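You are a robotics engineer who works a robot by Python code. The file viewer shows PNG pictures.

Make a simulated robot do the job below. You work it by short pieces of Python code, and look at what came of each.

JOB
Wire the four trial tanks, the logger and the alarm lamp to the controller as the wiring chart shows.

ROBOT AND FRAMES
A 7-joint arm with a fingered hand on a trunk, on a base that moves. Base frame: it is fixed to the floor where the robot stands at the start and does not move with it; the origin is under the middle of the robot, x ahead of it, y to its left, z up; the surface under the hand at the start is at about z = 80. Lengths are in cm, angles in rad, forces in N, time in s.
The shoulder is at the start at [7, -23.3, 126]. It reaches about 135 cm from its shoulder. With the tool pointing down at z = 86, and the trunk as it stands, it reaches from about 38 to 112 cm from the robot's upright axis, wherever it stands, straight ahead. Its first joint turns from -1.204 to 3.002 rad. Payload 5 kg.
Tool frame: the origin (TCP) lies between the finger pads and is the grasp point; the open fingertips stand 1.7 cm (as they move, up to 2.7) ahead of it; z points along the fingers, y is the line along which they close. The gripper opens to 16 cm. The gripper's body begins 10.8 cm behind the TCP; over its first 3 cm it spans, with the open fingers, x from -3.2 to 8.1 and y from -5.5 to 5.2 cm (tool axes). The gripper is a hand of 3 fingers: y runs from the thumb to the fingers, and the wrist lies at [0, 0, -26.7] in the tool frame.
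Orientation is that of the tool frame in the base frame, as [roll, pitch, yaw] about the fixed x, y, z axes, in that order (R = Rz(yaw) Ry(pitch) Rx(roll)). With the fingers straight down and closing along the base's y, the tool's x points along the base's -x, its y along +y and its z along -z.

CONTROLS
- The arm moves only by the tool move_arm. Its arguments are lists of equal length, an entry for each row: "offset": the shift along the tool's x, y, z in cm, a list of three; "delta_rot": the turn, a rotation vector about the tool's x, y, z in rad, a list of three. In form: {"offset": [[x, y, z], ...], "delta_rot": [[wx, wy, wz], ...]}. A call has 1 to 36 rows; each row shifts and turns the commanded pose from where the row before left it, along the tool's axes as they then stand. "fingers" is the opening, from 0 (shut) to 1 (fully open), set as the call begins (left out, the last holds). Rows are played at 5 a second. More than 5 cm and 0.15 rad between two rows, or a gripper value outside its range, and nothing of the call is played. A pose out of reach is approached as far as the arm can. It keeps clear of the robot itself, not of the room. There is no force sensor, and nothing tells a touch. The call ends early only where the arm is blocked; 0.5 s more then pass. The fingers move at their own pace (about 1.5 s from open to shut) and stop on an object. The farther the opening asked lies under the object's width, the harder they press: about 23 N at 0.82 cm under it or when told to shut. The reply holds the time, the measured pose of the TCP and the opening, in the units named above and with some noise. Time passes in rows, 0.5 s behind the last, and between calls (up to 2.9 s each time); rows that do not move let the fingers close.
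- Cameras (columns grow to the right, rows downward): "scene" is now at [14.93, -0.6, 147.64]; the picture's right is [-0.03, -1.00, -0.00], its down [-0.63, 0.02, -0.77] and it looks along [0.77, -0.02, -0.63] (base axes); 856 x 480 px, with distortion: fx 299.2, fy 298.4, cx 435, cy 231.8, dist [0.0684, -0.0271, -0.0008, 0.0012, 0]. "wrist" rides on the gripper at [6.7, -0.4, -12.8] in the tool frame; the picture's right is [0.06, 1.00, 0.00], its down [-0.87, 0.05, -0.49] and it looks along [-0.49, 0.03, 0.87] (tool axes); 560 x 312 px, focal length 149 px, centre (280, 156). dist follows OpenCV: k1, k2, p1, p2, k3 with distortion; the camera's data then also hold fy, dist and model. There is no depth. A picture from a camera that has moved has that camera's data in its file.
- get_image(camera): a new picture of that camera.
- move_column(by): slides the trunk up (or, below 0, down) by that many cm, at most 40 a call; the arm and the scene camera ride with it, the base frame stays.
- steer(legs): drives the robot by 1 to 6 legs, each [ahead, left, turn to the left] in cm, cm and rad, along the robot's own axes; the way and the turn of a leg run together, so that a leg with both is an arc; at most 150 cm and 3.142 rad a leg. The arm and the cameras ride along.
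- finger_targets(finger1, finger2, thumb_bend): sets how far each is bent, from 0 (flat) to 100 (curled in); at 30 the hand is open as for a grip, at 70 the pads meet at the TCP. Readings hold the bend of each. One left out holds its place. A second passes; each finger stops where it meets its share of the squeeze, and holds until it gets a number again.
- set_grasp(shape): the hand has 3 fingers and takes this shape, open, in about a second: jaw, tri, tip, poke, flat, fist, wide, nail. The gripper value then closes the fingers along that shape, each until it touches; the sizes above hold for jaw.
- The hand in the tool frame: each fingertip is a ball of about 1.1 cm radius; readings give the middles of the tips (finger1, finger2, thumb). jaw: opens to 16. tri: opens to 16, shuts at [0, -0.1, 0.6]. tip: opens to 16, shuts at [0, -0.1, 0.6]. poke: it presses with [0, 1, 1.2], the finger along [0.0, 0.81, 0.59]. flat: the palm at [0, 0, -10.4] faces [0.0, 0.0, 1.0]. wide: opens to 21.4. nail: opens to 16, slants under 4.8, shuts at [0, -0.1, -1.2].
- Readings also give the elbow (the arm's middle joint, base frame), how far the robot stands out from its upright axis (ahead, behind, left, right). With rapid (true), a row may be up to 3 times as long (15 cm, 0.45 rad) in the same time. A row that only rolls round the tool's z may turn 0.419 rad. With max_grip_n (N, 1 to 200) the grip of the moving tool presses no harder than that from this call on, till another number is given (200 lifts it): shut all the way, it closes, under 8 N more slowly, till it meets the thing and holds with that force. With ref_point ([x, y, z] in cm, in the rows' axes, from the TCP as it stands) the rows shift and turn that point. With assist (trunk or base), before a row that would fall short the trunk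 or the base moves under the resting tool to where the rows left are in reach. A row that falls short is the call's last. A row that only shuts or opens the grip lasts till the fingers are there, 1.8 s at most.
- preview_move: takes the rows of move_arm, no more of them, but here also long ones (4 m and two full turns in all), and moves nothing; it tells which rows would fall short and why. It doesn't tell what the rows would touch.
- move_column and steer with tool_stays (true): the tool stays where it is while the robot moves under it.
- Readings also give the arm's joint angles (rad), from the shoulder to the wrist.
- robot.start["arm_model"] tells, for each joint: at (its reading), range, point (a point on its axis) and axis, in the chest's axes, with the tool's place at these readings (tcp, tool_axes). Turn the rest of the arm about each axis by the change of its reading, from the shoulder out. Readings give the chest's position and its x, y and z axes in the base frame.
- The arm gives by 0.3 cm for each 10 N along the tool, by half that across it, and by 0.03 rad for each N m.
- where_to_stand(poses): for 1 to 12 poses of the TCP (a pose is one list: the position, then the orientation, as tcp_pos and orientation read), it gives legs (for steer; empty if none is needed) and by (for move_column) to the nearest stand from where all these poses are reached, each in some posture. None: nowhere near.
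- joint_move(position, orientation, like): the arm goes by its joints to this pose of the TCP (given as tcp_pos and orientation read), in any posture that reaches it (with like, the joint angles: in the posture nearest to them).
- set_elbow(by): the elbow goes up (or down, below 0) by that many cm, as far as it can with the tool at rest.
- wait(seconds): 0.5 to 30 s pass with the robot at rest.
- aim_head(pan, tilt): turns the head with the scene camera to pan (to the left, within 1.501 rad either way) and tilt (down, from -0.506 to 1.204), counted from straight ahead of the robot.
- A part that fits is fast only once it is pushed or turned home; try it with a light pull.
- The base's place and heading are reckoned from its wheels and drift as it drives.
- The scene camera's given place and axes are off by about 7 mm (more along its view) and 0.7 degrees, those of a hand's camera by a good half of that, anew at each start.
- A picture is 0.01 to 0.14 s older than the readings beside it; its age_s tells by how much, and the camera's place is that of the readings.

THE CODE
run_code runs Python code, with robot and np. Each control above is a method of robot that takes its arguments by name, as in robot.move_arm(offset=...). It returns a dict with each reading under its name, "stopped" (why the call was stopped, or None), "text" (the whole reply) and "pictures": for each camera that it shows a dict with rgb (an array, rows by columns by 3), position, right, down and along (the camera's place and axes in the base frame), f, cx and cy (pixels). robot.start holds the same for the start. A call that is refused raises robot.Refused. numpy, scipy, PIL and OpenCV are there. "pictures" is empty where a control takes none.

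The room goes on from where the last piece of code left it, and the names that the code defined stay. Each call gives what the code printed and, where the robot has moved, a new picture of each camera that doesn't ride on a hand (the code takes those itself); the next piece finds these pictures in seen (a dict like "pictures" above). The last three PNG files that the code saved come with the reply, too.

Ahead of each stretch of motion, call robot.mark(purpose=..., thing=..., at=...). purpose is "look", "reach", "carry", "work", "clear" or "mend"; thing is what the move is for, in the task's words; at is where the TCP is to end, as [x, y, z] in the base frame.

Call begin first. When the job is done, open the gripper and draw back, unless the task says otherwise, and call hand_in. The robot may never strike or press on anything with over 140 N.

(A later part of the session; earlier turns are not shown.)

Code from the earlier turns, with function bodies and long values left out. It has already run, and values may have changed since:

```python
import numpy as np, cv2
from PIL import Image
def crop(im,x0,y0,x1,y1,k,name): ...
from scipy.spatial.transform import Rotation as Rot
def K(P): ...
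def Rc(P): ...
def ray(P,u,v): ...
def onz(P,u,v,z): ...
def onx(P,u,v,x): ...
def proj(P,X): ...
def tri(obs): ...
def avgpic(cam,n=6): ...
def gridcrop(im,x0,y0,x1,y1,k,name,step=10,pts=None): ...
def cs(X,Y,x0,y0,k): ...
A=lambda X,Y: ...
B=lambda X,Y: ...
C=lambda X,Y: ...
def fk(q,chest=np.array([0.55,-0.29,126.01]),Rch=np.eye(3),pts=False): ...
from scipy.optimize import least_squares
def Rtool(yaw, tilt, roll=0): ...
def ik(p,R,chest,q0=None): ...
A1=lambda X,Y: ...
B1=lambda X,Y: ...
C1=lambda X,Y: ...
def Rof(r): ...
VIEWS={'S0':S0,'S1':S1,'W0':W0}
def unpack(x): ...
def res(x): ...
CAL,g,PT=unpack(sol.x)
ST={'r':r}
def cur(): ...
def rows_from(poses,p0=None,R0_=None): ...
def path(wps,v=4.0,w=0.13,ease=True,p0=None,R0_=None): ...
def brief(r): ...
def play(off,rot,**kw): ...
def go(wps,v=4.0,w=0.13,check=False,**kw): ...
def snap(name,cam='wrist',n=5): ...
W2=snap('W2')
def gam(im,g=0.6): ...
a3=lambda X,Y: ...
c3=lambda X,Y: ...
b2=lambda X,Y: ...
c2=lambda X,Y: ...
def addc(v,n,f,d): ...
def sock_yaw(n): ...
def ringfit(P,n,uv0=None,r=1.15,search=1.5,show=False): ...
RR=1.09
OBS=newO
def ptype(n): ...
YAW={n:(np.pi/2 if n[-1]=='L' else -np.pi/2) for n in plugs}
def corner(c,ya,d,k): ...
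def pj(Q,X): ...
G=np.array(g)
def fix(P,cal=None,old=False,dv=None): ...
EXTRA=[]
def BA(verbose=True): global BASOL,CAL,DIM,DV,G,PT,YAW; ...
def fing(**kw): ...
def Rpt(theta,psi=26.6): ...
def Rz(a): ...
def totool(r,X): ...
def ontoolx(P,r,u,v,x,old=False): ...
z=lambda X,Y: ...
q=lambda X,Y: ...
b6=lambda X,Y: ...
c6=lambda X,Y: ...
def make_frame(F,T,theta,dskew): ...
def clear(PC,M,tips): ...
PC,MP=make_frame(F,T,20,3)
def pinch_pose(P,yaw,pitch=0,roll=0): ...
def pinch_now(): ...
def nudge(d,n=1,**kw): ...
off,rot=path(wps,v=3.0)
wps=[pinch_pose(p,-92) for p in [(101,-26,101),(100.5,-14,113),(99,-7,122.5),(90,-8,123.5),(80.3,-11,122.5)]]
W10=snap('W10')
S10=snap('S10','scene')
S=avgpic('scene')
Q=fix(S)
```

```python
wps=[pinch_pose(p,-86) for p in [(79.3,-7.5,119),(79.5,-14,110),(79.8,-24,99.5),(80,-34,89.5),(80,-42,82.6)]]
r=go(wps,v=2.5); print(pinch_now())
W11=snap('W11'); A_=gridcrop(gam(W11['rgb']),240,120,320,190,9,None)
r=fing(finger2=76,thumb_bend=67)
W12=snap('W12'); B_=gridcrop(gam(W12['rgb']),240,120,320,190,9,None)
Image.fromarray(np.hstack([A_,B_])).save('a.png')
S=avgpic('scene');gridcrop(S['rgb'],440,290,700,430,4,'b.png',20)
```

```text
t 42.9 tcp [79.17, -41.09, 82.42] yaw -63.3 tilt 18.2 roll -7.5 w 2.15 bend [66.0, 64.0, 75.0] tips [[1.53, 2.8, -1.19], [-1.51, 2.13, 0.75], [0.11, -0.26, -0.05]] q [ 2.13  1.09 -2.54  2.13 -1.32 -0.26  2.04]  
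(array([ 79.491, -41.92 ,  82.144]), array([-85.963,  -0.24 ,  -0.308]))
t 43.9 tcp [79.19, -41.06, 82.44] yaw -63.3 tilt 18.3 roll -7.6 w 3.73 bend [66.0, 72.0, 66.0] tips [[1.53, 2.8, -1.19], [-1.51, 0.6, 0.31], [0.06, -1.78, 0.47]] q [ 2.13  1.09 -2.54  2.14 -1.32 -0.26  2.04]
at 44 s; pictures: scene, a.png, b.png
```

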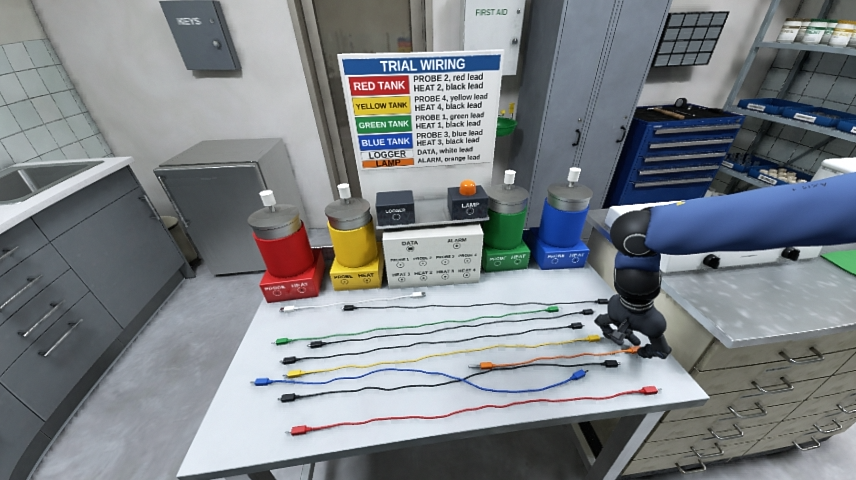

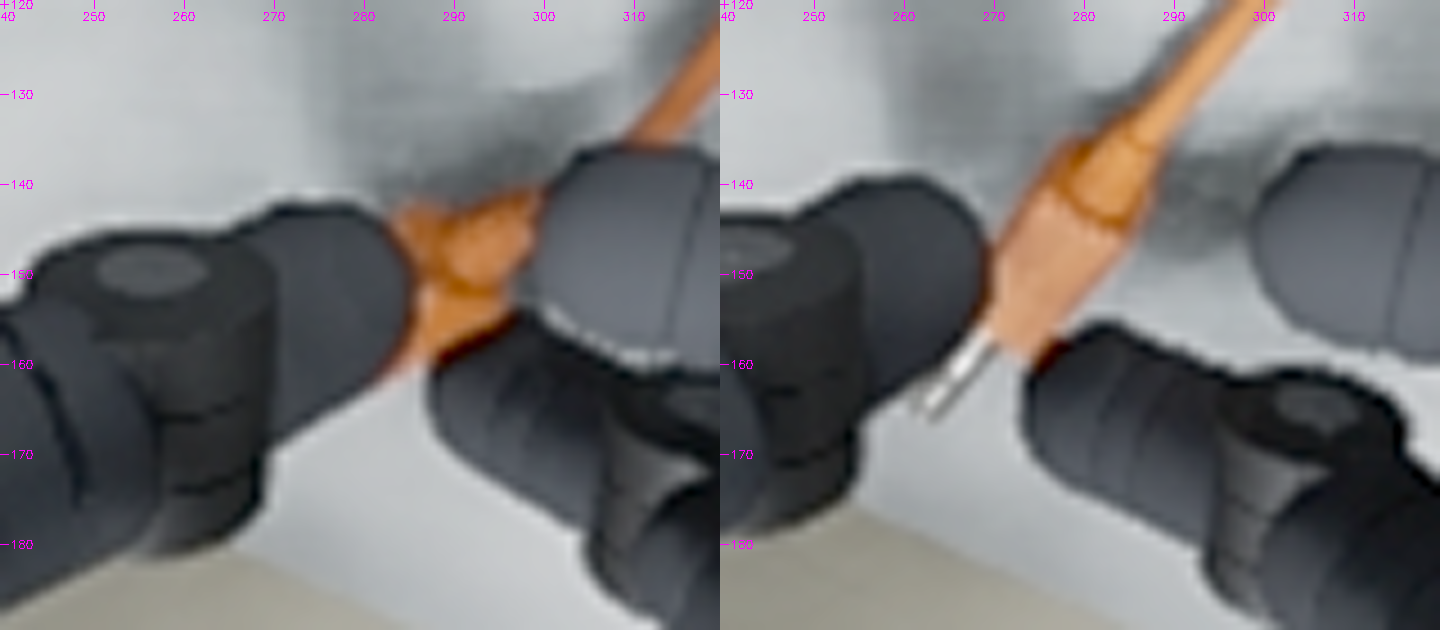

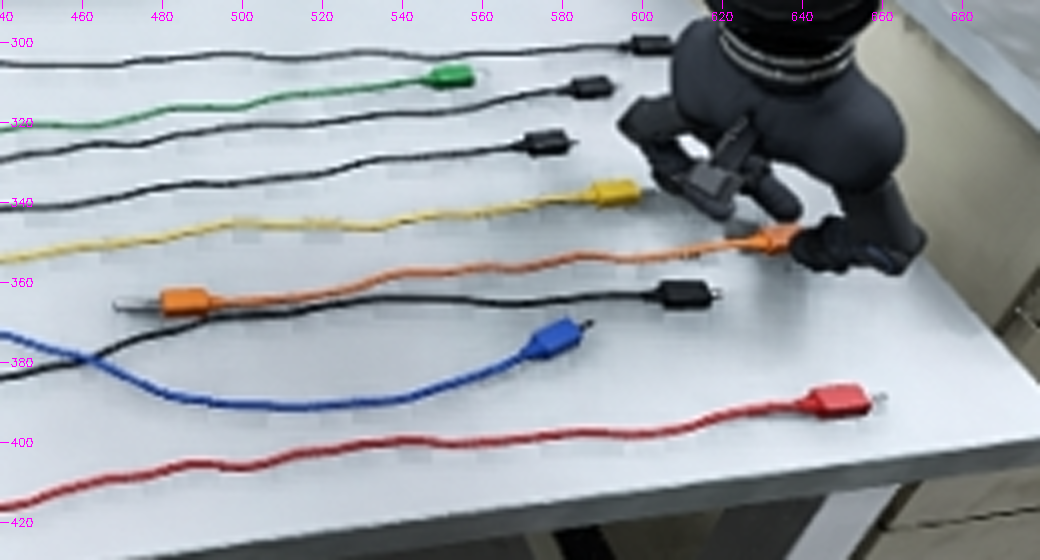

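```python
robot.mark(purpose='clear',thing='orange lead',at=[79.5,-41,88])
r=fing(finger2=64,thumb_bend=64)
robot.mark(purpose='reach',thing='white lead',at=[107,49.5,82])
p,_=pinch_now()
wps=[pinch_pose(p+[0,0,4],-86),pinch_pose((84,-28,94),-65),pinch_pose((97,20,95),-10),pinch_pose((105.5,49.5,86.5),2)]
r=go(wps,v=4.5,check=True); print(pinch_now())
W13=snap('W13'); S13=snap('S13','scene')
crop(gam(W13['rgb'],.8),0,0,560,312,2.5,'a.png')
gridcrop(gam(W13['rgb'],.9),200,70,360,200,8,'c.png')
```

```text
t 44.8 tcp [79.19, -41.06, 82.44] yaw -63.3 tilt 18.3 roll -7.6 w 4.24 bend [66.0, 64.0, 64.0] tips [[1.53, 2.8, -1.19], [-1.5, 2.16, 0.59], [0.07, -2.4, 0.47]] q [ 2.13  1.09 -2.54  2.14 -1.32 -0.26  2.04]  
26 every row is in reach
fingertips at the last pose, as now bent (base frame): [[102.1, 51.2, 87.1], [105.5, 51.9, 86.5], [106.1, 47.1, 86.7]]
t 51.2 tcp [104.58, 49.13, 86.77] yaw 24.5 tilt 18.9 roll -7.3 w 4.24 bend [66.0, 64.0, 64.0] tips [[1.53, 2.8, -1.19], [-1.5, 2.16, 0.59], [0.07, -2.4, 0.47]] q [ 1.83 -0.28 -2.08  1.28 -1.06  0.04  1.15]  
(array([105.424,  49.421,  86.503]), array([1.841, 0.238, 0.157]))
at 51 s; pictures: scene, a.png, c.png
```

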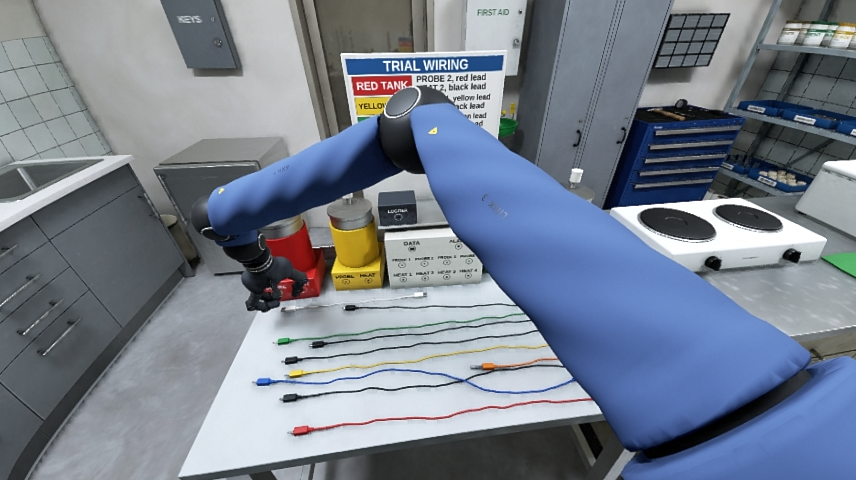

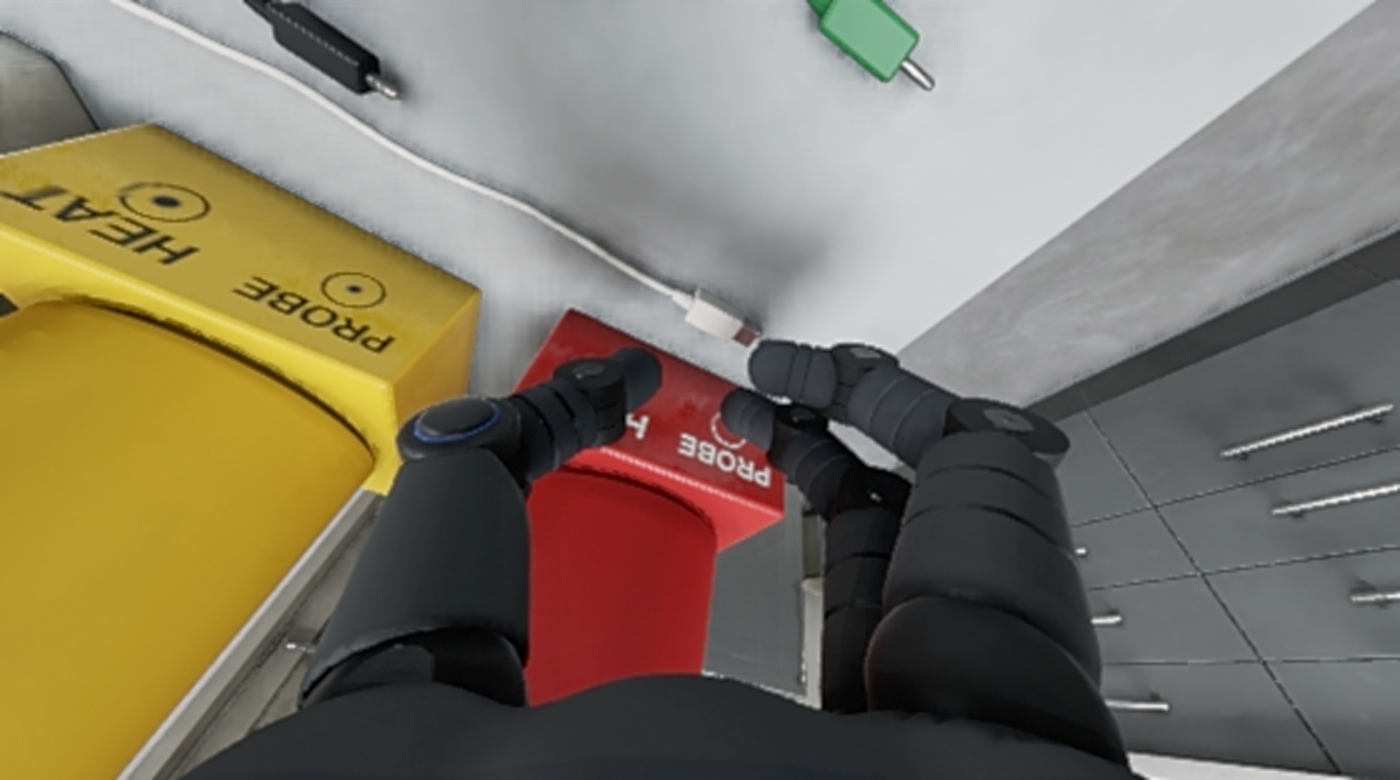

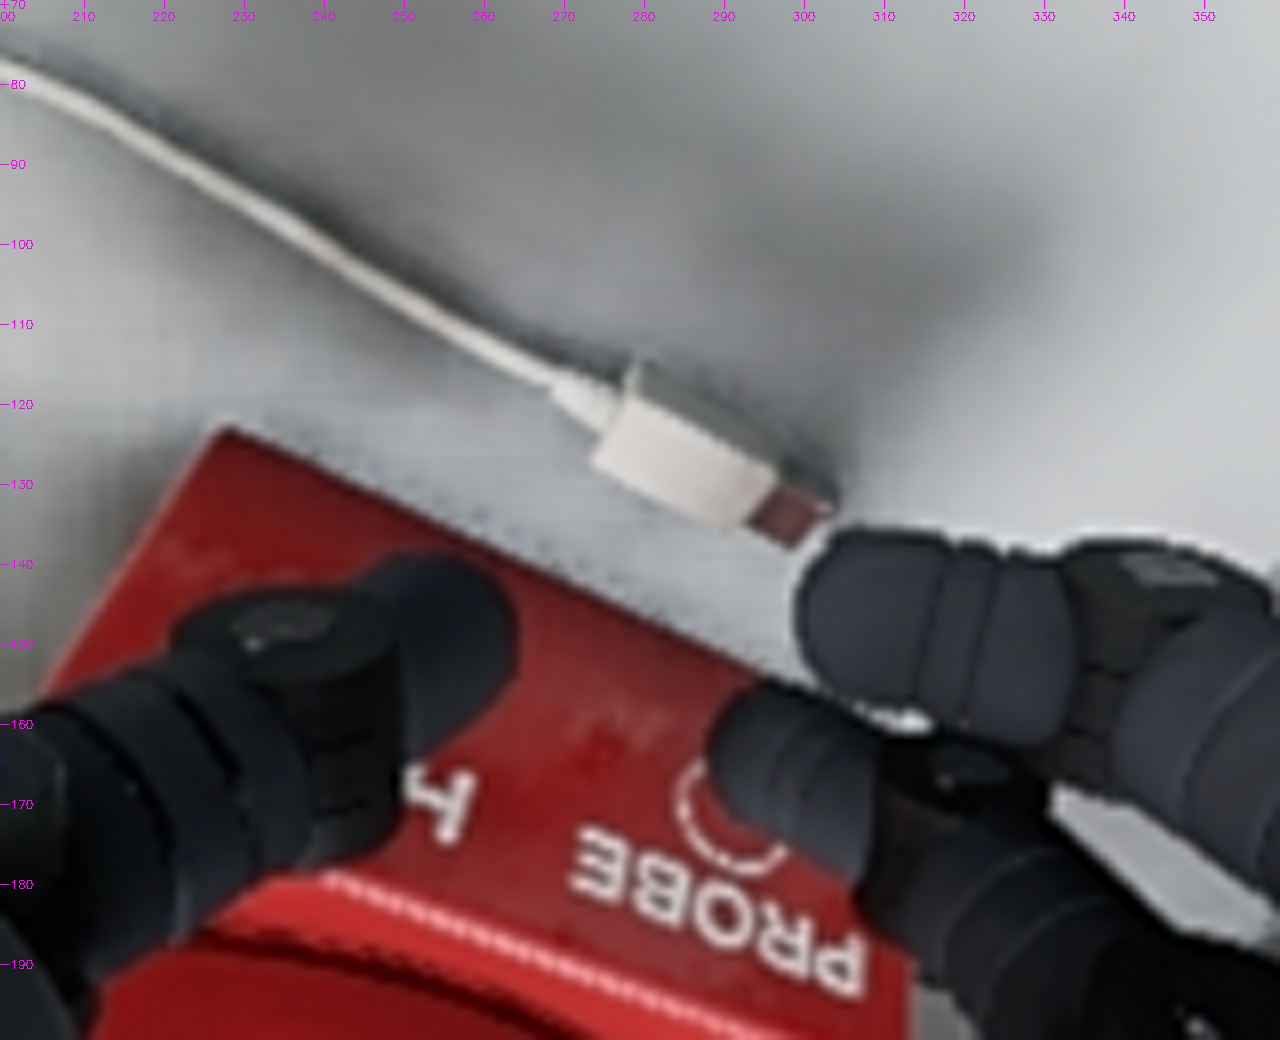

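```python
c13=lambda X,Y: cs(X,Y,200,70,8)
for n,uv0 in [('YH',q(166,201)),('YP',q(353,289)),('RP',None)]:
    c,s=ringfit(W13,n,uv0,RR); print(n,c,s,pj(fix(W13),PT[n])); OBS.append(('W13',n,*c))
Q=fix(W13)
for n,p in dict(a=(621,394),b=(589,461),c=(783,468),d=(740,535)).items(): print(n,onz(Q,*c13(*p),80.28+0.9))
print('bottom',onz(Q,*c13(634,358),80.28),'tank corner',onz(Q,*c13(225,425),80.28),onz(Q,*c13(770,683),80.28))
A_=gridcrop(gam(W13['rgb'],.8),90,0,170,50,9,None);B_=gridcrop(gam(W13['rgb'],.8),310,0,390,50,9,None)
Image.fromarray(np.hstack([A_,B_])).save('a.png')
```

```text
YH [65.89  80.389] 45.53996926671165 [[63.156 77.135]]
YP [141.375 115.428] 43.84366832848012 [[139.784 113.071]]
RP [291.467 171.101] 43.14805734550833 [[291.576 170.393]]
a [105.258  48.131  81.18 ]
b [106.704  48.277  81.18 ]
c [105.026  50.971  81.18 ]
d [106.613  51.137  81.18 ]
bottom [105.157  48.151  80.28 ] tank corner [110.473  42.559  80.28 ] [110.279  54.004  80.28 ]
at 51 s; pictures: a.png
```

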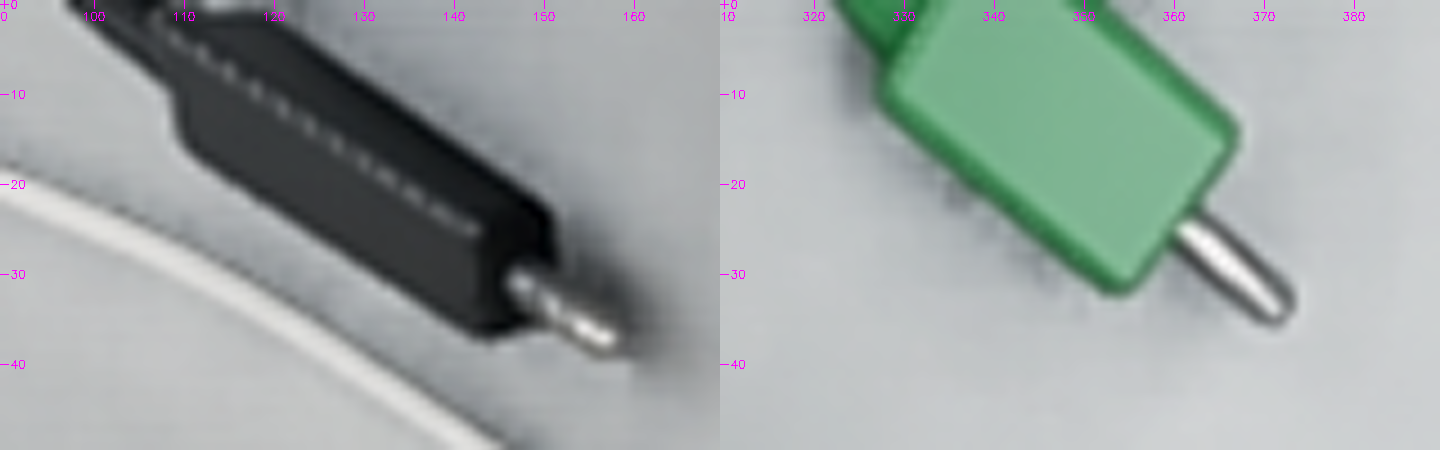

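```python
addc('W13','grnL',lambda X,Y: cs(X,Y,310,0,9),{(-1,-1,1):(156,95),(1,-1,1):(402,300),(1,1,1):(524,130),'t':(568,318)})
addc('W13','blk4L',lambda X,Y: cs(X,Y,90,0,9),{(-1,-1,1):(180,148),(1,-1,1):(484,343),(1,1,1):(487,230),(1,1,-1):(556,205),'t':(615,346)})
addc('W13','whL',c13,{(-1,1,1):(621,394),(-1,-1,1):(589,461),(1,1,1):(783,468),(1,-1,1):(740,535),(-1,1,-1):(634,358)})
c7=lambda X,Y: cs(X,Y,220,100,10)
addc('W7','orR',c7,{(-1,-1,1):(557,481),(-1,1,1):(667,535),(1,-1,1):(468,632),(1,1,1):(558,671),(-1,-1,-1):(580,422),'t':(433,731)})
EXTRA.append(lambda cal,g,dim,pt:[(g[0]-80.22)/.06])
BA()
for n in ('whL','blk4L','grnL'): print(n,PT[n],np.degrees(YAW[n]))
print('cam in tool',totool(ST['r'],fix(W13)['position']))
```

```text
S0 44 rms 0.21 dv [ 0.001 -0.    -0.    -0.    -0.    -0.   ] []
S1 42 rms 0.20 dv [-0.002 -0.     0.001  0.    -0.     0.   ] []
S2 2 rms 0.05 dv [-0.002  0.002 -0.001 -0.    -0.    -0.   ] []
S3 2 rms 0.04 dv [ 0.003 -0.001 -0.001  0.     0.    -0.   ] []
W0 35 rms 0.23 dv [ 0.001  0.005 -0.008 -0.001  0.     0.   ] []
W13 17 rms 0.37 dv [ 0.001 -0.004 -0.002  0.    -0.     0.   ] []
W2 32 rms 0.42 dv [ 0.001 -0.002  0.025  0.    -0.    -0.001] []
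W3 37 rms 0.40 dv [ 0.032 -0.005  0.027  0.     0.     0.001] []
W4 1 rms 0.03 dv [ 0.005  0.009 -0.003 -0.     0.     0.   ] []
W5 1 rms 0.03 dv [ 0.005  0.008 -0.003 -0.     0.     0.   ] []
W6 26 rms 0.33 dv [-0.003  0.01  -0.037  0.     0.    -0.001] []
W7 6 rms 0.43 dv [-0.055 -0.028 -0.003  0.    -0.001  0.   ] []
{'w': array([ 0.183, -0.282, -0.277, -0.001, -0.006, -0.002]), 's': array([-0.008, -0.308, -0.293, -0.014, -0.007,  0.011]), 'd': array([ 0.37 ,  0.302, -0.002]), 'k': array([ 0.001, -1.096, -0.515]), 'ks': array([-0.002, -0.192, -0.509])}
sd [0.083 0.069 0.079 0.002 0.001 0.001] [0.056 0.074 0.003]
G [ 80.226 109.497   0.048]
{'blk': array([2.658, 1.07 , 1.102, 0.921]), 'col': array([2.659, 1.121, 1.095, 1.413]), 'or': array([2.673, 1.187, 1.054, 2.989]), 'wh': array([2.838, 1.52 , 1.015, 1.2  ])}
DATA [110.08  12.27  95.97] [0.08 0.09 0.07] yaw -2.7
ALARM [109.42  -1.74  95.97] [0.08 0.08 0.08] yaw -2.7
P1 [110.25  15.77  89.98] [0.08 0.08 0.07] yaw -2.7
P2 [109.91   8.75  89.98] [0.07 0.07 0.07] yaw -2.7
P3 [109.58   1.74  89.97] [0.08 0.07 0.08] yaw -2.7
P4 [109.24  -5.26  89.97] [0.08 0.07 0.08] yaw -2.7
H1 [110.24  15.76  83.97] [0.08 0.08 0.08] yaw -2.7
H2 [109.92   8.75  83.97] [0.07 0.07 0.08] yaw -2.7
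H3 [109.58   1.75  83.97] [0.08 0.07 0.08] yaw -2.7
H4 [109.25  -5.26  83.97] [0.08 0.07 0.08] yaw -2.7
LOG [113.69  15.59 105.19] [0.23 0.1  0.14] yaw -2.3
LAMP [113.87  -6.44 105.11] [0.42 0.1  0.24] yaw -2.3
RP [109.9   53.4   84.05] [0.11 0.09 0.07] yaw 1.9
RH [110.13  46.39  84.06] [0.12 0.09 0.07] yaw 1.9
YP [111.84  33.8   84.06] [0.08 0.07 0.07] yaw -3.3
YH [111.44  26.8   84.06] [0.07 0.07 0.07] yaw -3.3
GP [113.6  -16.83  84.06] [0.09 0.07 0.07] yaw -0.4
GH [113.55 -23.85  84.06] [0.08 0.07 0.07] yaw -0.4
BP [111.99 -36.19  84.06] [0.09 0.07 0.07] yaw -3.1
BH [111.6  -43.21  84.07] [0.1  0.08 0.07] yaw -3.1
whL [105.816  49.637  80.734] 93.7521768688329
blk4L [103.546  32.16   80.774] 84.41611900921545
grnL [94.269 48.301 80.778] 90.2920924954199
cam in tool [  6.834  -0.438 -12.904]
at 51 s; pictures: none, as the robot has not moved
```

```python
r=go([pinch_pose((107.9,51.6,84),2,roll=5),pinch_pose((107.9,51.6,81.6),2,roll=5)],v=1.2,w=0.05); print(pinch_now())
robot.mark(purpose='work',thing='white lead',at=[102.5,51.3,81.8])
r=go([pinch_pose((103.2,51.4,81.55),2,roll=5)],v=1.2); print(pinch_now())
robot.mark(purpose='reach',thing='white lead',at=[101.5,48.5,81.7])
r=go([pinch_pose((103.2,51.2,84),8,roll=3),pinch_pose((101.8,50,85),45),pinch_pose((101.4,49,84),92)],v=2); print(pinch_now())
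W14=snap('W14')
crop(gam(W14['rgb'],.8),0,0,560,312,2,'a.png')
gridcrop(gam(W14['rgb'],.9),220,90,340,190,8,'c.png')
```

```text
t 53.0 tcp [107.38, 51.42, 82.1] yaw 24.7 tilt 20.5 roll -3.0 w 4.24 bend [66.0, 64.0, 64.0] tips [[1.53, 2.8, -1.19], [-1.5, 2.16, 0.59], [0.07, -2.4, 0.47]] q [ 1.74 -0.28 -2.09  1.18 -0.97  0.01  1.09]  
(array([108.22 ,  51.736,  81.85 ]), array([ 2.191, -0.039,  4.652]))
t 54.6 tcp [102.49, 50.98, 81.91] yaw 24.4 tilt 20.9 roll -2.7 w 4.24 bend [66.0, 64.0, 65.0] tips [[1.53, 2.8, -1.19], [-1.5, 2.16, 0.59], [0.07, -2.4, 0.47]] q [ 1.73 -0.24 -2.03  1.31 -1.02 -0.08  1.16]  
(array([103.332,  51.295,  81.667]), array([1.931, 0.232, 5.179]))
t 58.0 tcp [101.69, 48.04, 83.99] yaw 114.6 tilt 18.6 roll -7.1 w 4.23 bend [66.0, 64.0, 64.0] tips [[1.53, 2.8, -1.19], [-1.5, 2.16, 0.59], [0.07, -2.4, 0.47]] q [ 1.84 -0.12 -2.21  1.35 -0.59  0.41 -0.36]  
(array([101.398,  48.882,  83.719]), array([91.908, -0.039,  0.207]))
at 58 s; pictures: scene, a.png, c.png
```

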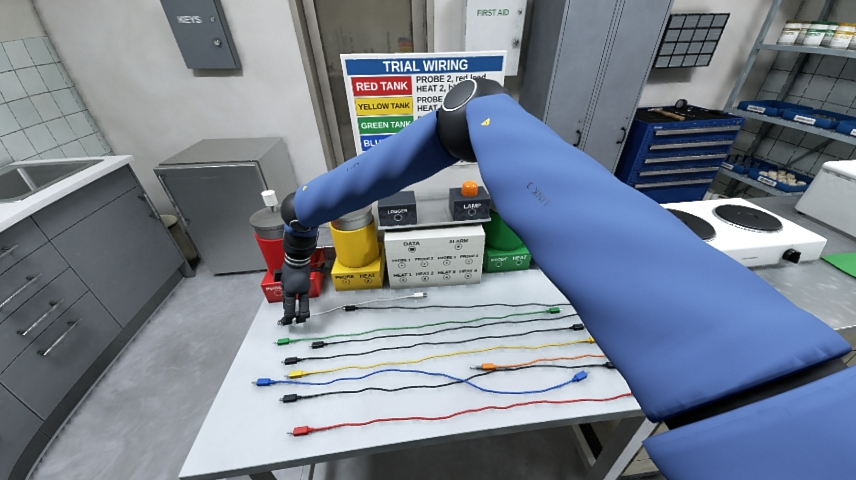

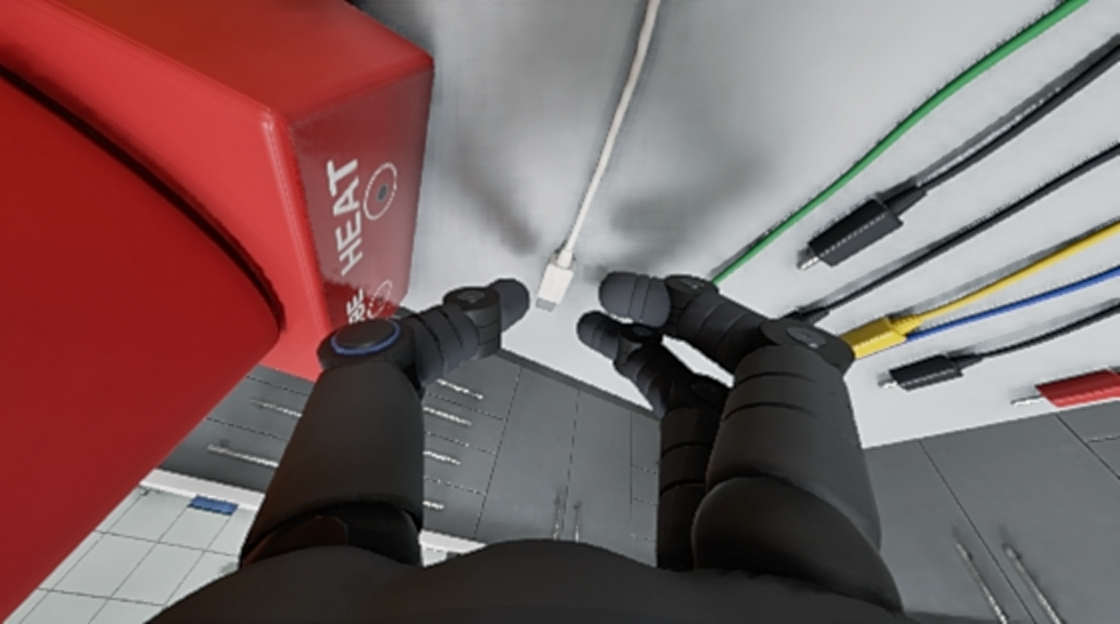

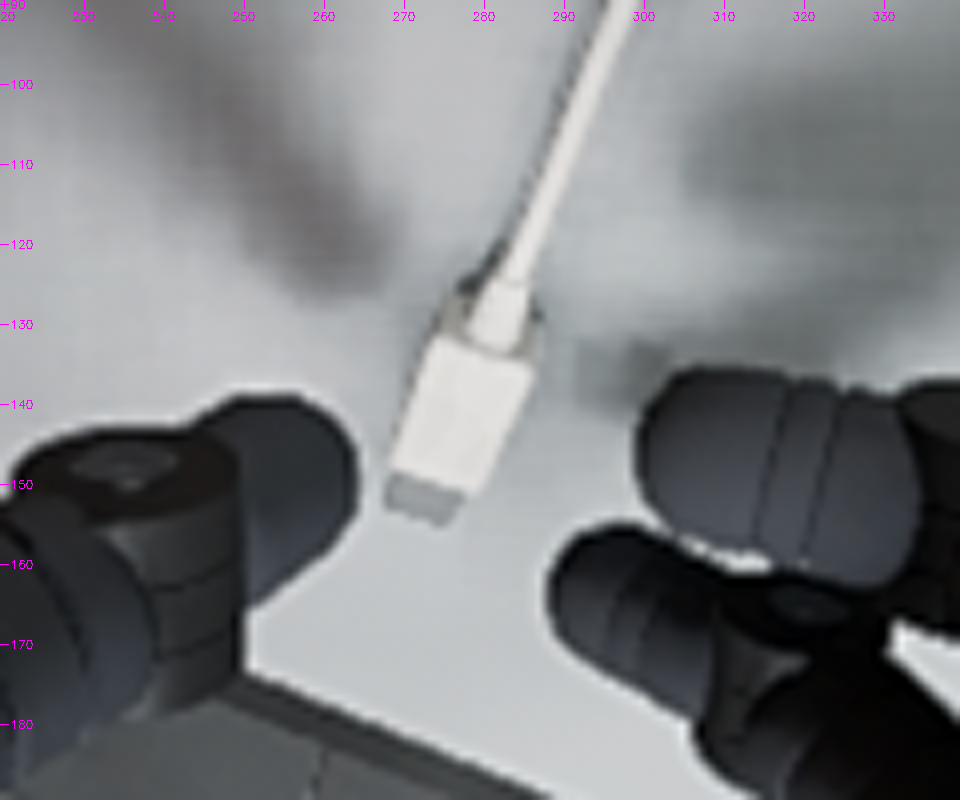

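```python
TZ=G[0]
DIM2=dict(blk=np.array([2.68,1.1,1.12,.92]),col=np.array([2.68,1.12,1.12,1.41]),wh=np.array([2.84,1.52,1.0,1.2])); DIM2['or']=np.array([2.68,1.15,1.1,3.0])
def on_table(P,ty,f,d,ya0,z=None):
    Q=fix(P); D=DIM2[ty]; ks=list(d); uv=np.array([f(*d[k]) for k in ks]); zc=TZ+D[2]/2 if z is None else z
    c0=onz(Q,*uv.mean(0),zc+.3)
    s=least_squares(lambda x:(pj(Q,np.array([corner(np.r_[x[:2],zc],x[2],D,k) for k in ks]))-uv).ravel(),[c0[0],c0[1],np.radians(ya0)])
    print('plug',s.x[:2].round(2),'yaw %.1f'%np.degrees(s.x[2]),'res',s.fun.round(1)); return np.r_[s.x[:2],zc],np.degrees(s.x[2])
def set_frame(ty):
    global PC,MP,THB
    if ty=='wh': T=np.array([.05,-1.78,.47]); F=np.array([-1.5,1.35,.62]); THB=67
    else: T=np.array([.05,-1.58,.47]); F=np.array([-1.5,1.12,.62]); THB=68
    PC,MP=make_frame(F,T,20,1.5)
def settle(P,yaw,pitch=0,roll=0,tol=0.07,tries=3,**kw):
    for i in range(tries):
        p,e=pinch_now()
        if np.linalg.norm(p-P)<tol and np.abs(e-[yaw,pitch,roll]).max()<1: break
        off,rot=rows_from([pinch_pose(P,yaw,pitch,roll)]); r=robot.move_arm(offset=off,delta_rot=rot,**kw); ST['r']=r
        if r['stopped']: print(r['stopped'])
    p,e=pinch_now(); print('settled err',(p-P).round(2),(e-[yaw,pitch,roll]).round(1),'tries',i); return p
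c,ya=on_table(W14,'wh',lambda X,Y: cs(X,Y,220,90,8),{(-1,-1,1):(434,333),(-1,1,1):(537,368),(1,-1,1):(389,466),(1,1,1):(482,497)},90)
set_frame('wh'); print(PC,MP)
tgt=c-0.3*Rz(ya)[:,0]; tgt[2]=81.5
r=go([pinch_pose(tgt+[0,0,.35],ya)],v=1.0,w=.06); print(pinch_now())
settle(tgt,ya)
W15=snap('W15'); A_=gridcrop(gam(W15['rgb'],.9),245,125,305,185,8,None)
r=fing(finger2=76,thumb_bend=THB)
W16=snap('W16'); B_=gridcrop(gam(W16['rgb'],.9),245,125,305,185,8,None)
robot.mark(purpose='carry',thing='white lead',at=[101,47,86])
r=nudge([0,-1,4],4); print(pinch_now())
W17=snap('W17'); C_=gridcrop(gam(W17['rgb'],.9),245,125,305,185,8,None)
Image.fromarray(np.hstack([A_,B_,C_])).save('a.png')
```

```text
plug [101.5   49.26] yaw 101.8 res [-0.   0.   0.1 -0.1 -0.1  0.2 -0.1 -0.1]
[-0.725 -0.215  0.545] [[-0.847 -0.421 -0.324]
 [-0.407  0.906 -0.116]
 [ 0.343  0.034 -0.939]]
t 59.4 tcp [101.85, 48.18, 82.13] yaw 126.0 tilt 19.0 roll -6.6 w 4.23 bend [66.0, 64.0, 64.0] tips [[1.53, 2.8, -1.19], [-1.5, 2.16, 0.59], [0.07, -2.4, 0.47]] q [ 1.8  -0.15 -2.22  1.26 -0.59  0.52 -0.58]  
(array([101.542,  49.023,  81.88 ]), array([101.811,   0.084,   0.04 ]))
settled err [0.02 0.06 0.14] [-0.   0.1  0. ] tries 2
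t 62.5 tcp [101.92, 48.21, 81.94] yaw 126.0 tilt 19.0 roll -6.6 w 3.82 bend [66.0, 72.0, 67.0] tips [[1.53, 2.8, -1.19], [-1.48, 0.83, 0.18], [-0.02, -1.86, 0.62]] q [ 1.8  -0.15 -2.22  1.26 -0.59  0.52 -0.58]  
t 63.9 tcp [101.69, 47.13, 85.79] yaw 125.9 tilt 18.7 roll -6.5 w 3.49 bend [66.0, 71.0, 68.0] tips [[1.53, 2.8, -1.19], [-1.47, 0.88, 0.27], [-0.01, -1.71, 0.54]] q [ 1.85 -0.12 -2.2   1.3  -0.62  0.54 -0.58]  
(array([101.383,  47.972,  85.534]), array([101.752,  -0.296,   0.033]))
at 64 s; pictures: scene, a.png
```

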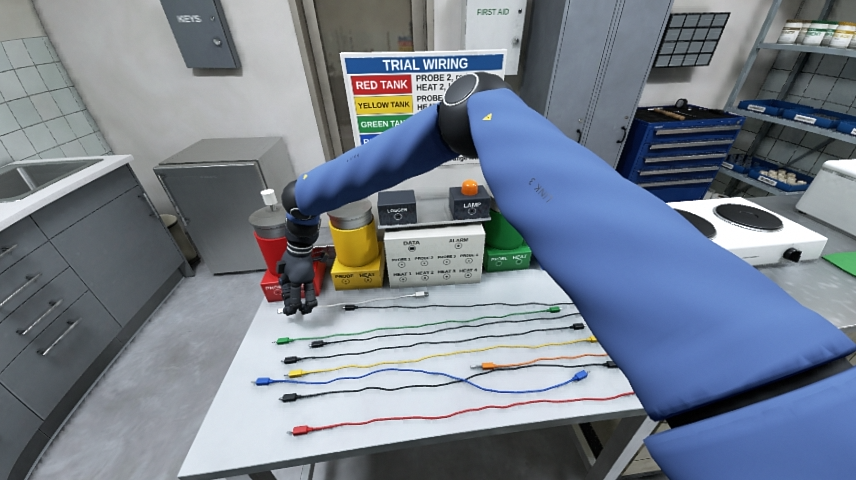

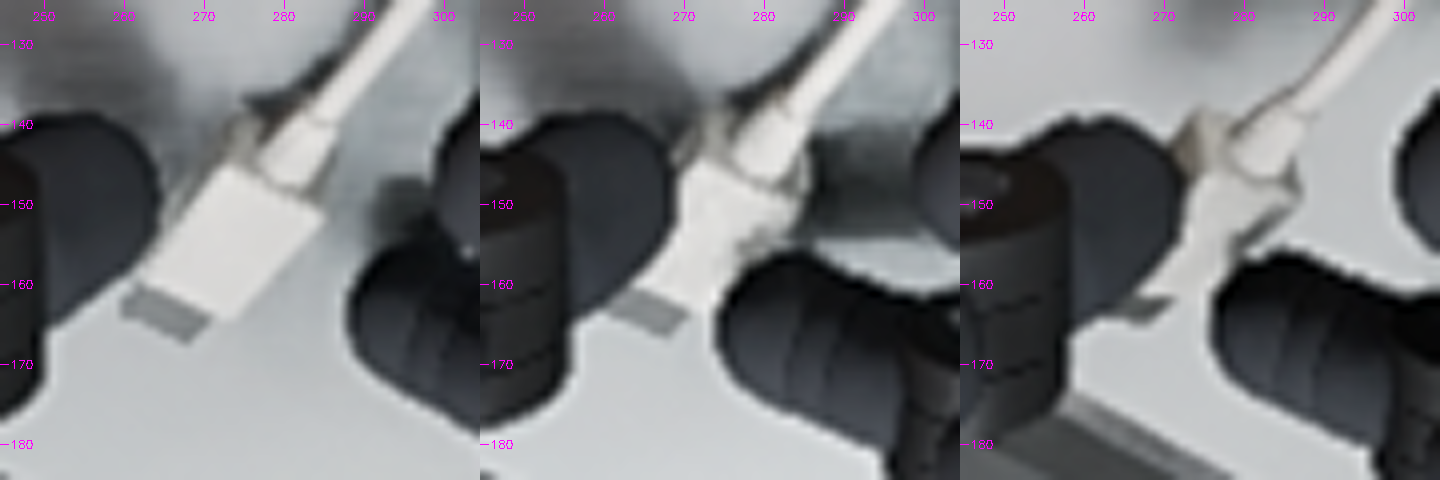

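```python
W=avgpic('wrist',10); S=avgpic('scene',10)
A_=gridcrop(gam(W['rgb'],.7),245,125,305,185,14,None)
u,v=proj(fix(S),pinch_now()[0])[0].astype(int)
B_=gridcrop(gam(S['rgb'],.7),u-25,v-30,u+25,v+30,14,None)
Image.fromarray(np.hstack([A_,B_])).save('a.png')
```

```text
at 64 s; pictures: a.png
```

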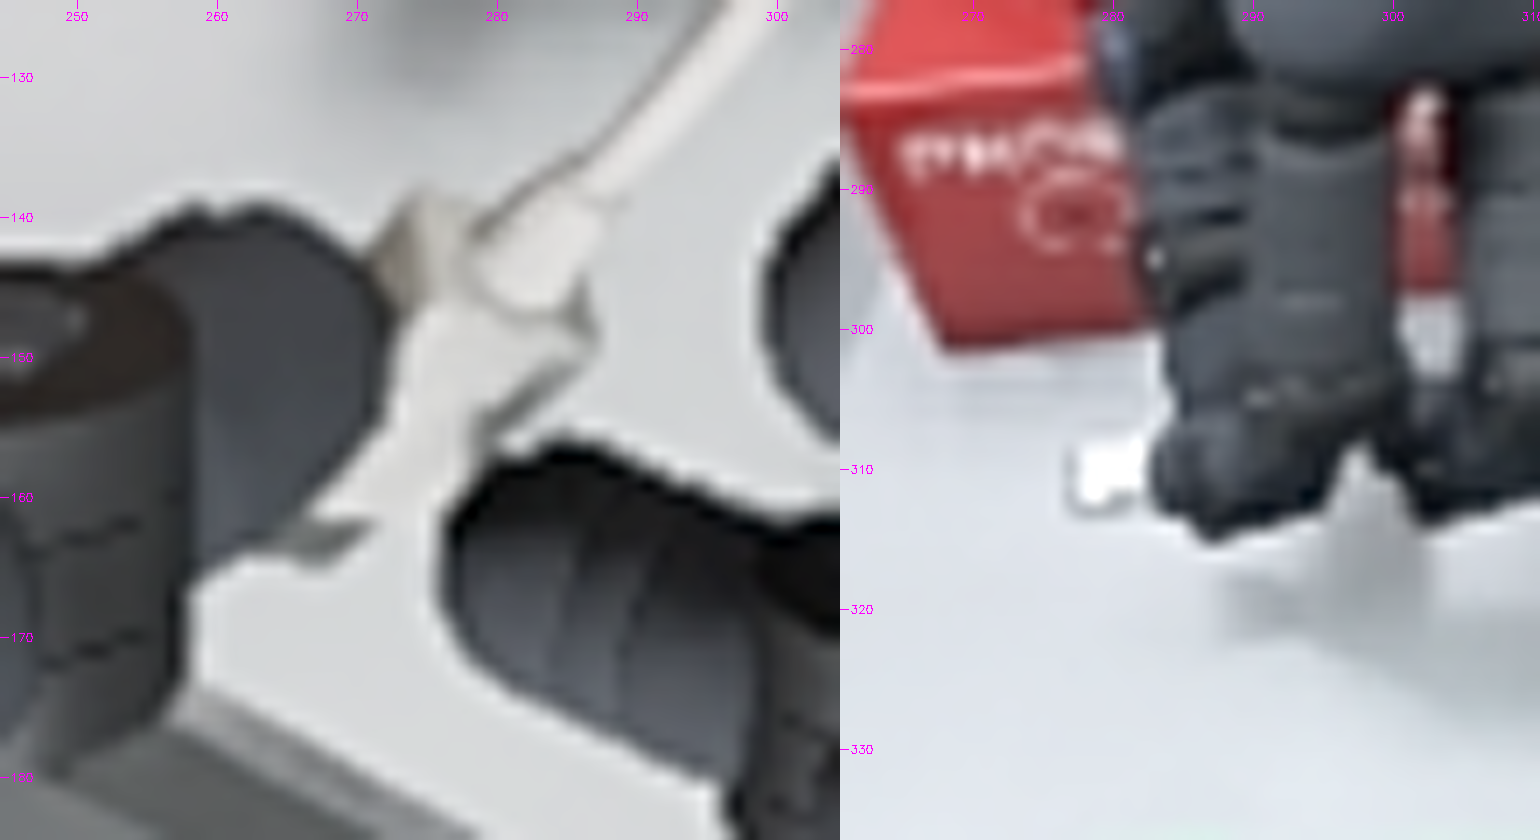

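```python
robot.mark(purpose='mend',thing='white lead',at=[101.8,48.2,81.6])
r=go([pinch_pose((101.45,48.9,81.75),100)],v=1.2); print(pinch_now())
r=fing(finger2=65,thumb_bend=65)
W18=snap('W18'); gridcrop(gam(W18['rgb'],1.0),245,125,305,185,14,'a.png')
```

```text
t 65.4 tcp [101.71, 48.13, 82.04] yaw 124.4 tilt 19.0 roll -6.6 w 3.46 bend [66.0, 71.0, 68.0] tips [[1.53, 2.8, -1.19], [-1.47, 0.88, 0.27], [-0.01, -1.71, 0.54]] q [ 1.8  -0.14 -2.21  1.27 -0.61  0.5  -0.57]  
(array([101.425,  48.981,  81.789]), array([100.264,   0.033,   0.015]))
t 66.4 tcp [101.7, 48.11, 81.99] yaw 124.4 tilt 19.0 roll -6.6 w 4.09 bend [66.0, 65.0, 65.0] tips [[1.53, 2.8, -1.19], [-1.53, 2.09, 0.65], [0.05, -2.18, 0.49]] q [ 1.79 -0.14 -2.21  1.27 -0.61  0.5  -0.57]
at 66 s; pictures: scene, a.png
```

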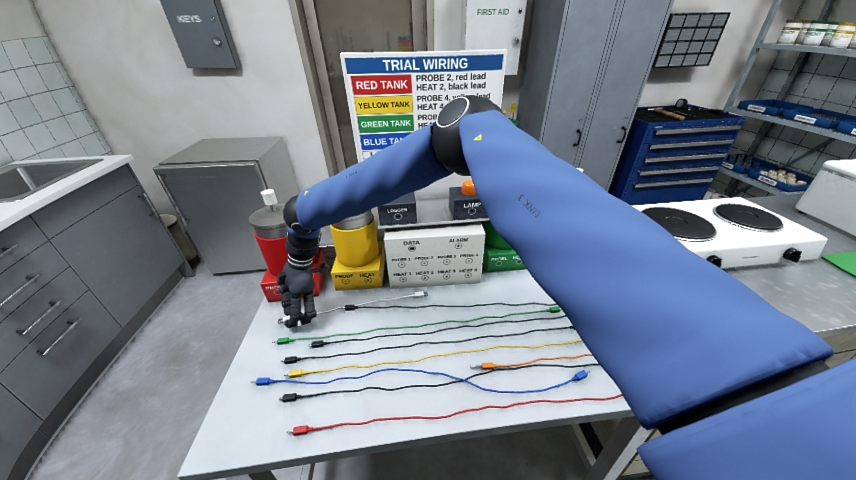

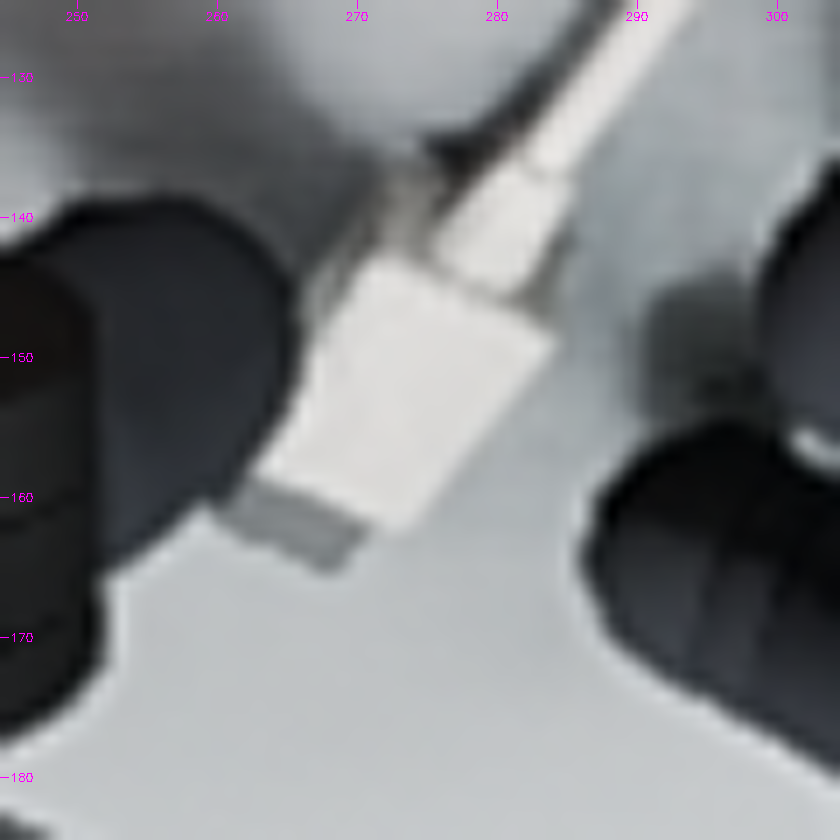

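```python
def set_frame(ty):
    global PC,MP,THB
    T=np.array([.03,-1.39,.47]); THB=69
    F=np.array([-1.5,1.7 if ty=='wh' else 1.3,.62])
    PC,MP=make_frame(F,T,20,1.5)
    MP=MP@Rot.from_euler('x',-1.5,degrees=True).as_matrix()
set_frame('wh')
def inpinch():
    return ((np.array(ST['r']['fingertips'])-PC)@MP).round(2)
print(inpinch())
c,ya=on_table(W18,'wh',lambda X,Y: cs(X,Y,245,125,14),{(-1,-1,1):(378,250),(-1,1,1):(562,340),(1,-1,1):(245,472),(1,1,1):(405,538)},100)
tgt=c-0.2*Rz(ya)[:,0]; tgt[2]=81.25
off,rot=rows_from([pinch_pose(tgt+[0,0,.3],ya),pinch_pose(tgt,ya)]); play(off,rot); print(tgt,pinch_now())
```

```text
[[-3.59  1.37  0.62]
 [-0.08  2.09 -0.01]
 [ 0.27 -2.45  0.  ]]
plug [101.87  49.36] yaw 102.0 res [-0.1  0.2  0.2 -0.2 -0.4 -0.1  0.3  0.2]
t 67.3 tcp [102.62, 48.57, 81.78] yaw 126.0 tilt 19.6 roll -5.5 w 4.03 bend [66.0, 65.0, 65.0] tips [[1.53, 2.8, -1.19], [-1.49, 1.99, 0.69], [0.05, -2.18, 0.49]] q [ 1.75 -0.15 -2.17  1.19 -0.68  0.54 -0.66]  
[101.911  49.163  81.25 ] (array([102.001,  49.202,  81.501]), array([101.912,   0.095,  -0.219]))
at 67 s; pictures: scene
```

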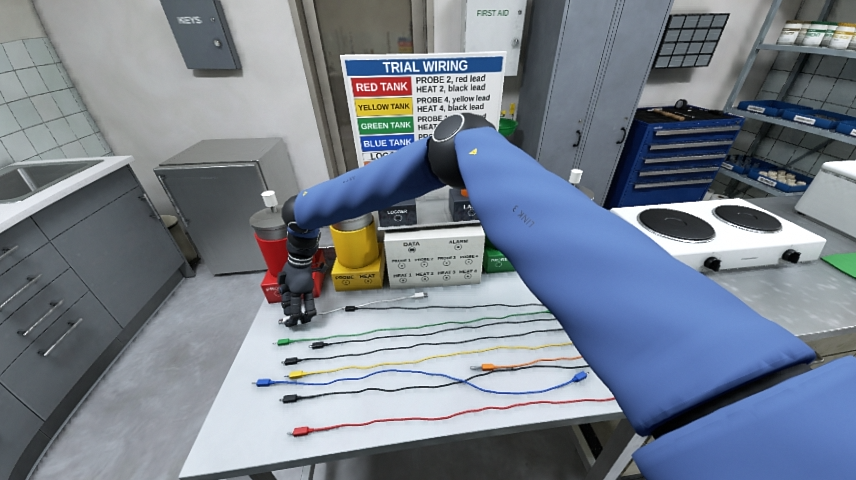

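```python
nudge([0,0,-.2]); print(pinch_now()); print(inpinch())
```

```text
t 68.0 tcp [102.65, 48.44, 81.97] yaw 125.9 tilt 19.7 roll -5.9 w 4.01 bend [66.0, 65.0, 66.0] tips [[1.53, 2.8, -1.19], [-1.49, 1.99, 0.69], [-0.02, -2.04, 0.62]] q [ 1.75 -0.15 -2.17  1.19 -0.68  0.54 -0.66]  
(array([102.033,  49.075,  81.691]), array([101.836,   0.313,  -0.533]))
[[-3.59  1.37  0.62]
 [-0.06  1.99 -0.05]
 [ 0.31 -2.29 -0.11]]
at 68 s; pictures: scene
```

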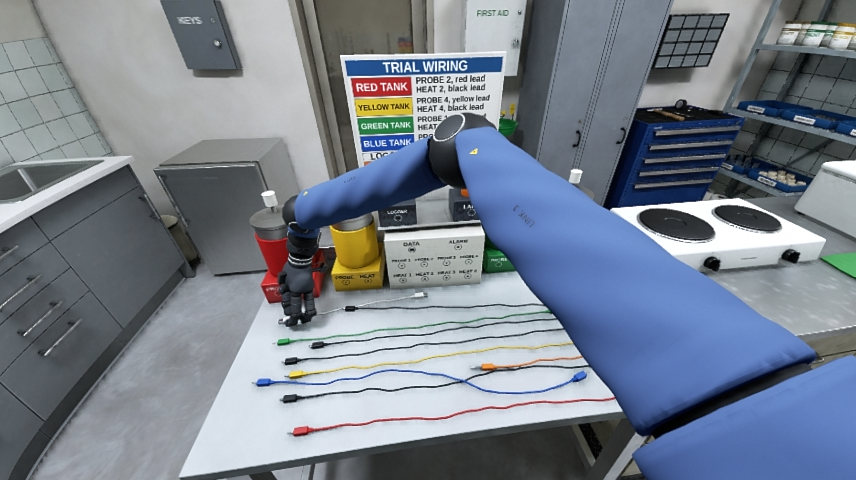

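```python
W19=snap('W19')
for k,P in VIEWS.items():
    if k[0]=='W' and 'r' in P:
        r_=P['r']; print(k,totool(r_,P['position']).round(3),Rot.from_matrix((Rof(W2['r']).T@Rc(W2)).T@Rof(r_).T@Rc(P)).as_rotvec().round(4))
gridcrop(gam(W19['rgb'],1.0),245,125,305,185,14,'a.png')
crop(gam(W19['rgb'],.8),0,0,560,312,2,'b.png')
```

```text
W2 [  6.728  -0.438 -12.777] [ 0.  0. -0.]
W3 [  6.612  -0.473 -12.835] [-0.004 -0.    -0.005]
W4 [  6.64   -0.409 -12.757] [-0.005 -0.002 -0.003]
W5 [  6.64   -0.409 -12.757] [-0.005 -0.002 -0.003]
W6 [  6.609  -0.329 -12.793] [-0.005 -0.003 -0.002]
W7 [  6.479  -0.409 -12.692] [-0.003  0.004 -0.001]
W8 [  6.702  -0.639 -12.749] [-0.     0.002 -0.004]
W9 [  6.752  -0.585 -12.813] [-0.003 -0.001 -0.001]
W10 [  6.64   -0.465 -12.693] [ 0.    -0.005 -0.007]
W11 [  6.568  -0.347 -12.913] [-0.002 -0.002 -0.002]
W12 [  6.557  -0.396 -12.872] [-0.001 -0.001 -0.002]
W13 [  6.441  -0.597 -12.801] [-0.002  0.    -0.002]
W14 [  6.617  -0.267 -12.943] [-0.001 -0.    -0.004]
W15 [  6.685  -0.356 -12.755] [-0.001  0.    -0.003]
W16 [  6.607  -0.299 -12.767] [-0.003 -0.004 -0.003]
W17 [  6.824  -0.44  -12.796] [-0.002 -0.    -0.002]
W18 [  6.721  -0.567 -12.814] [-0.001 -0.004 -0.003]
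W19 [  6.61   -0.501 -12.692] [-0.002  0.    -0.002]
at 68 s; pictures: a.png, b.png
```

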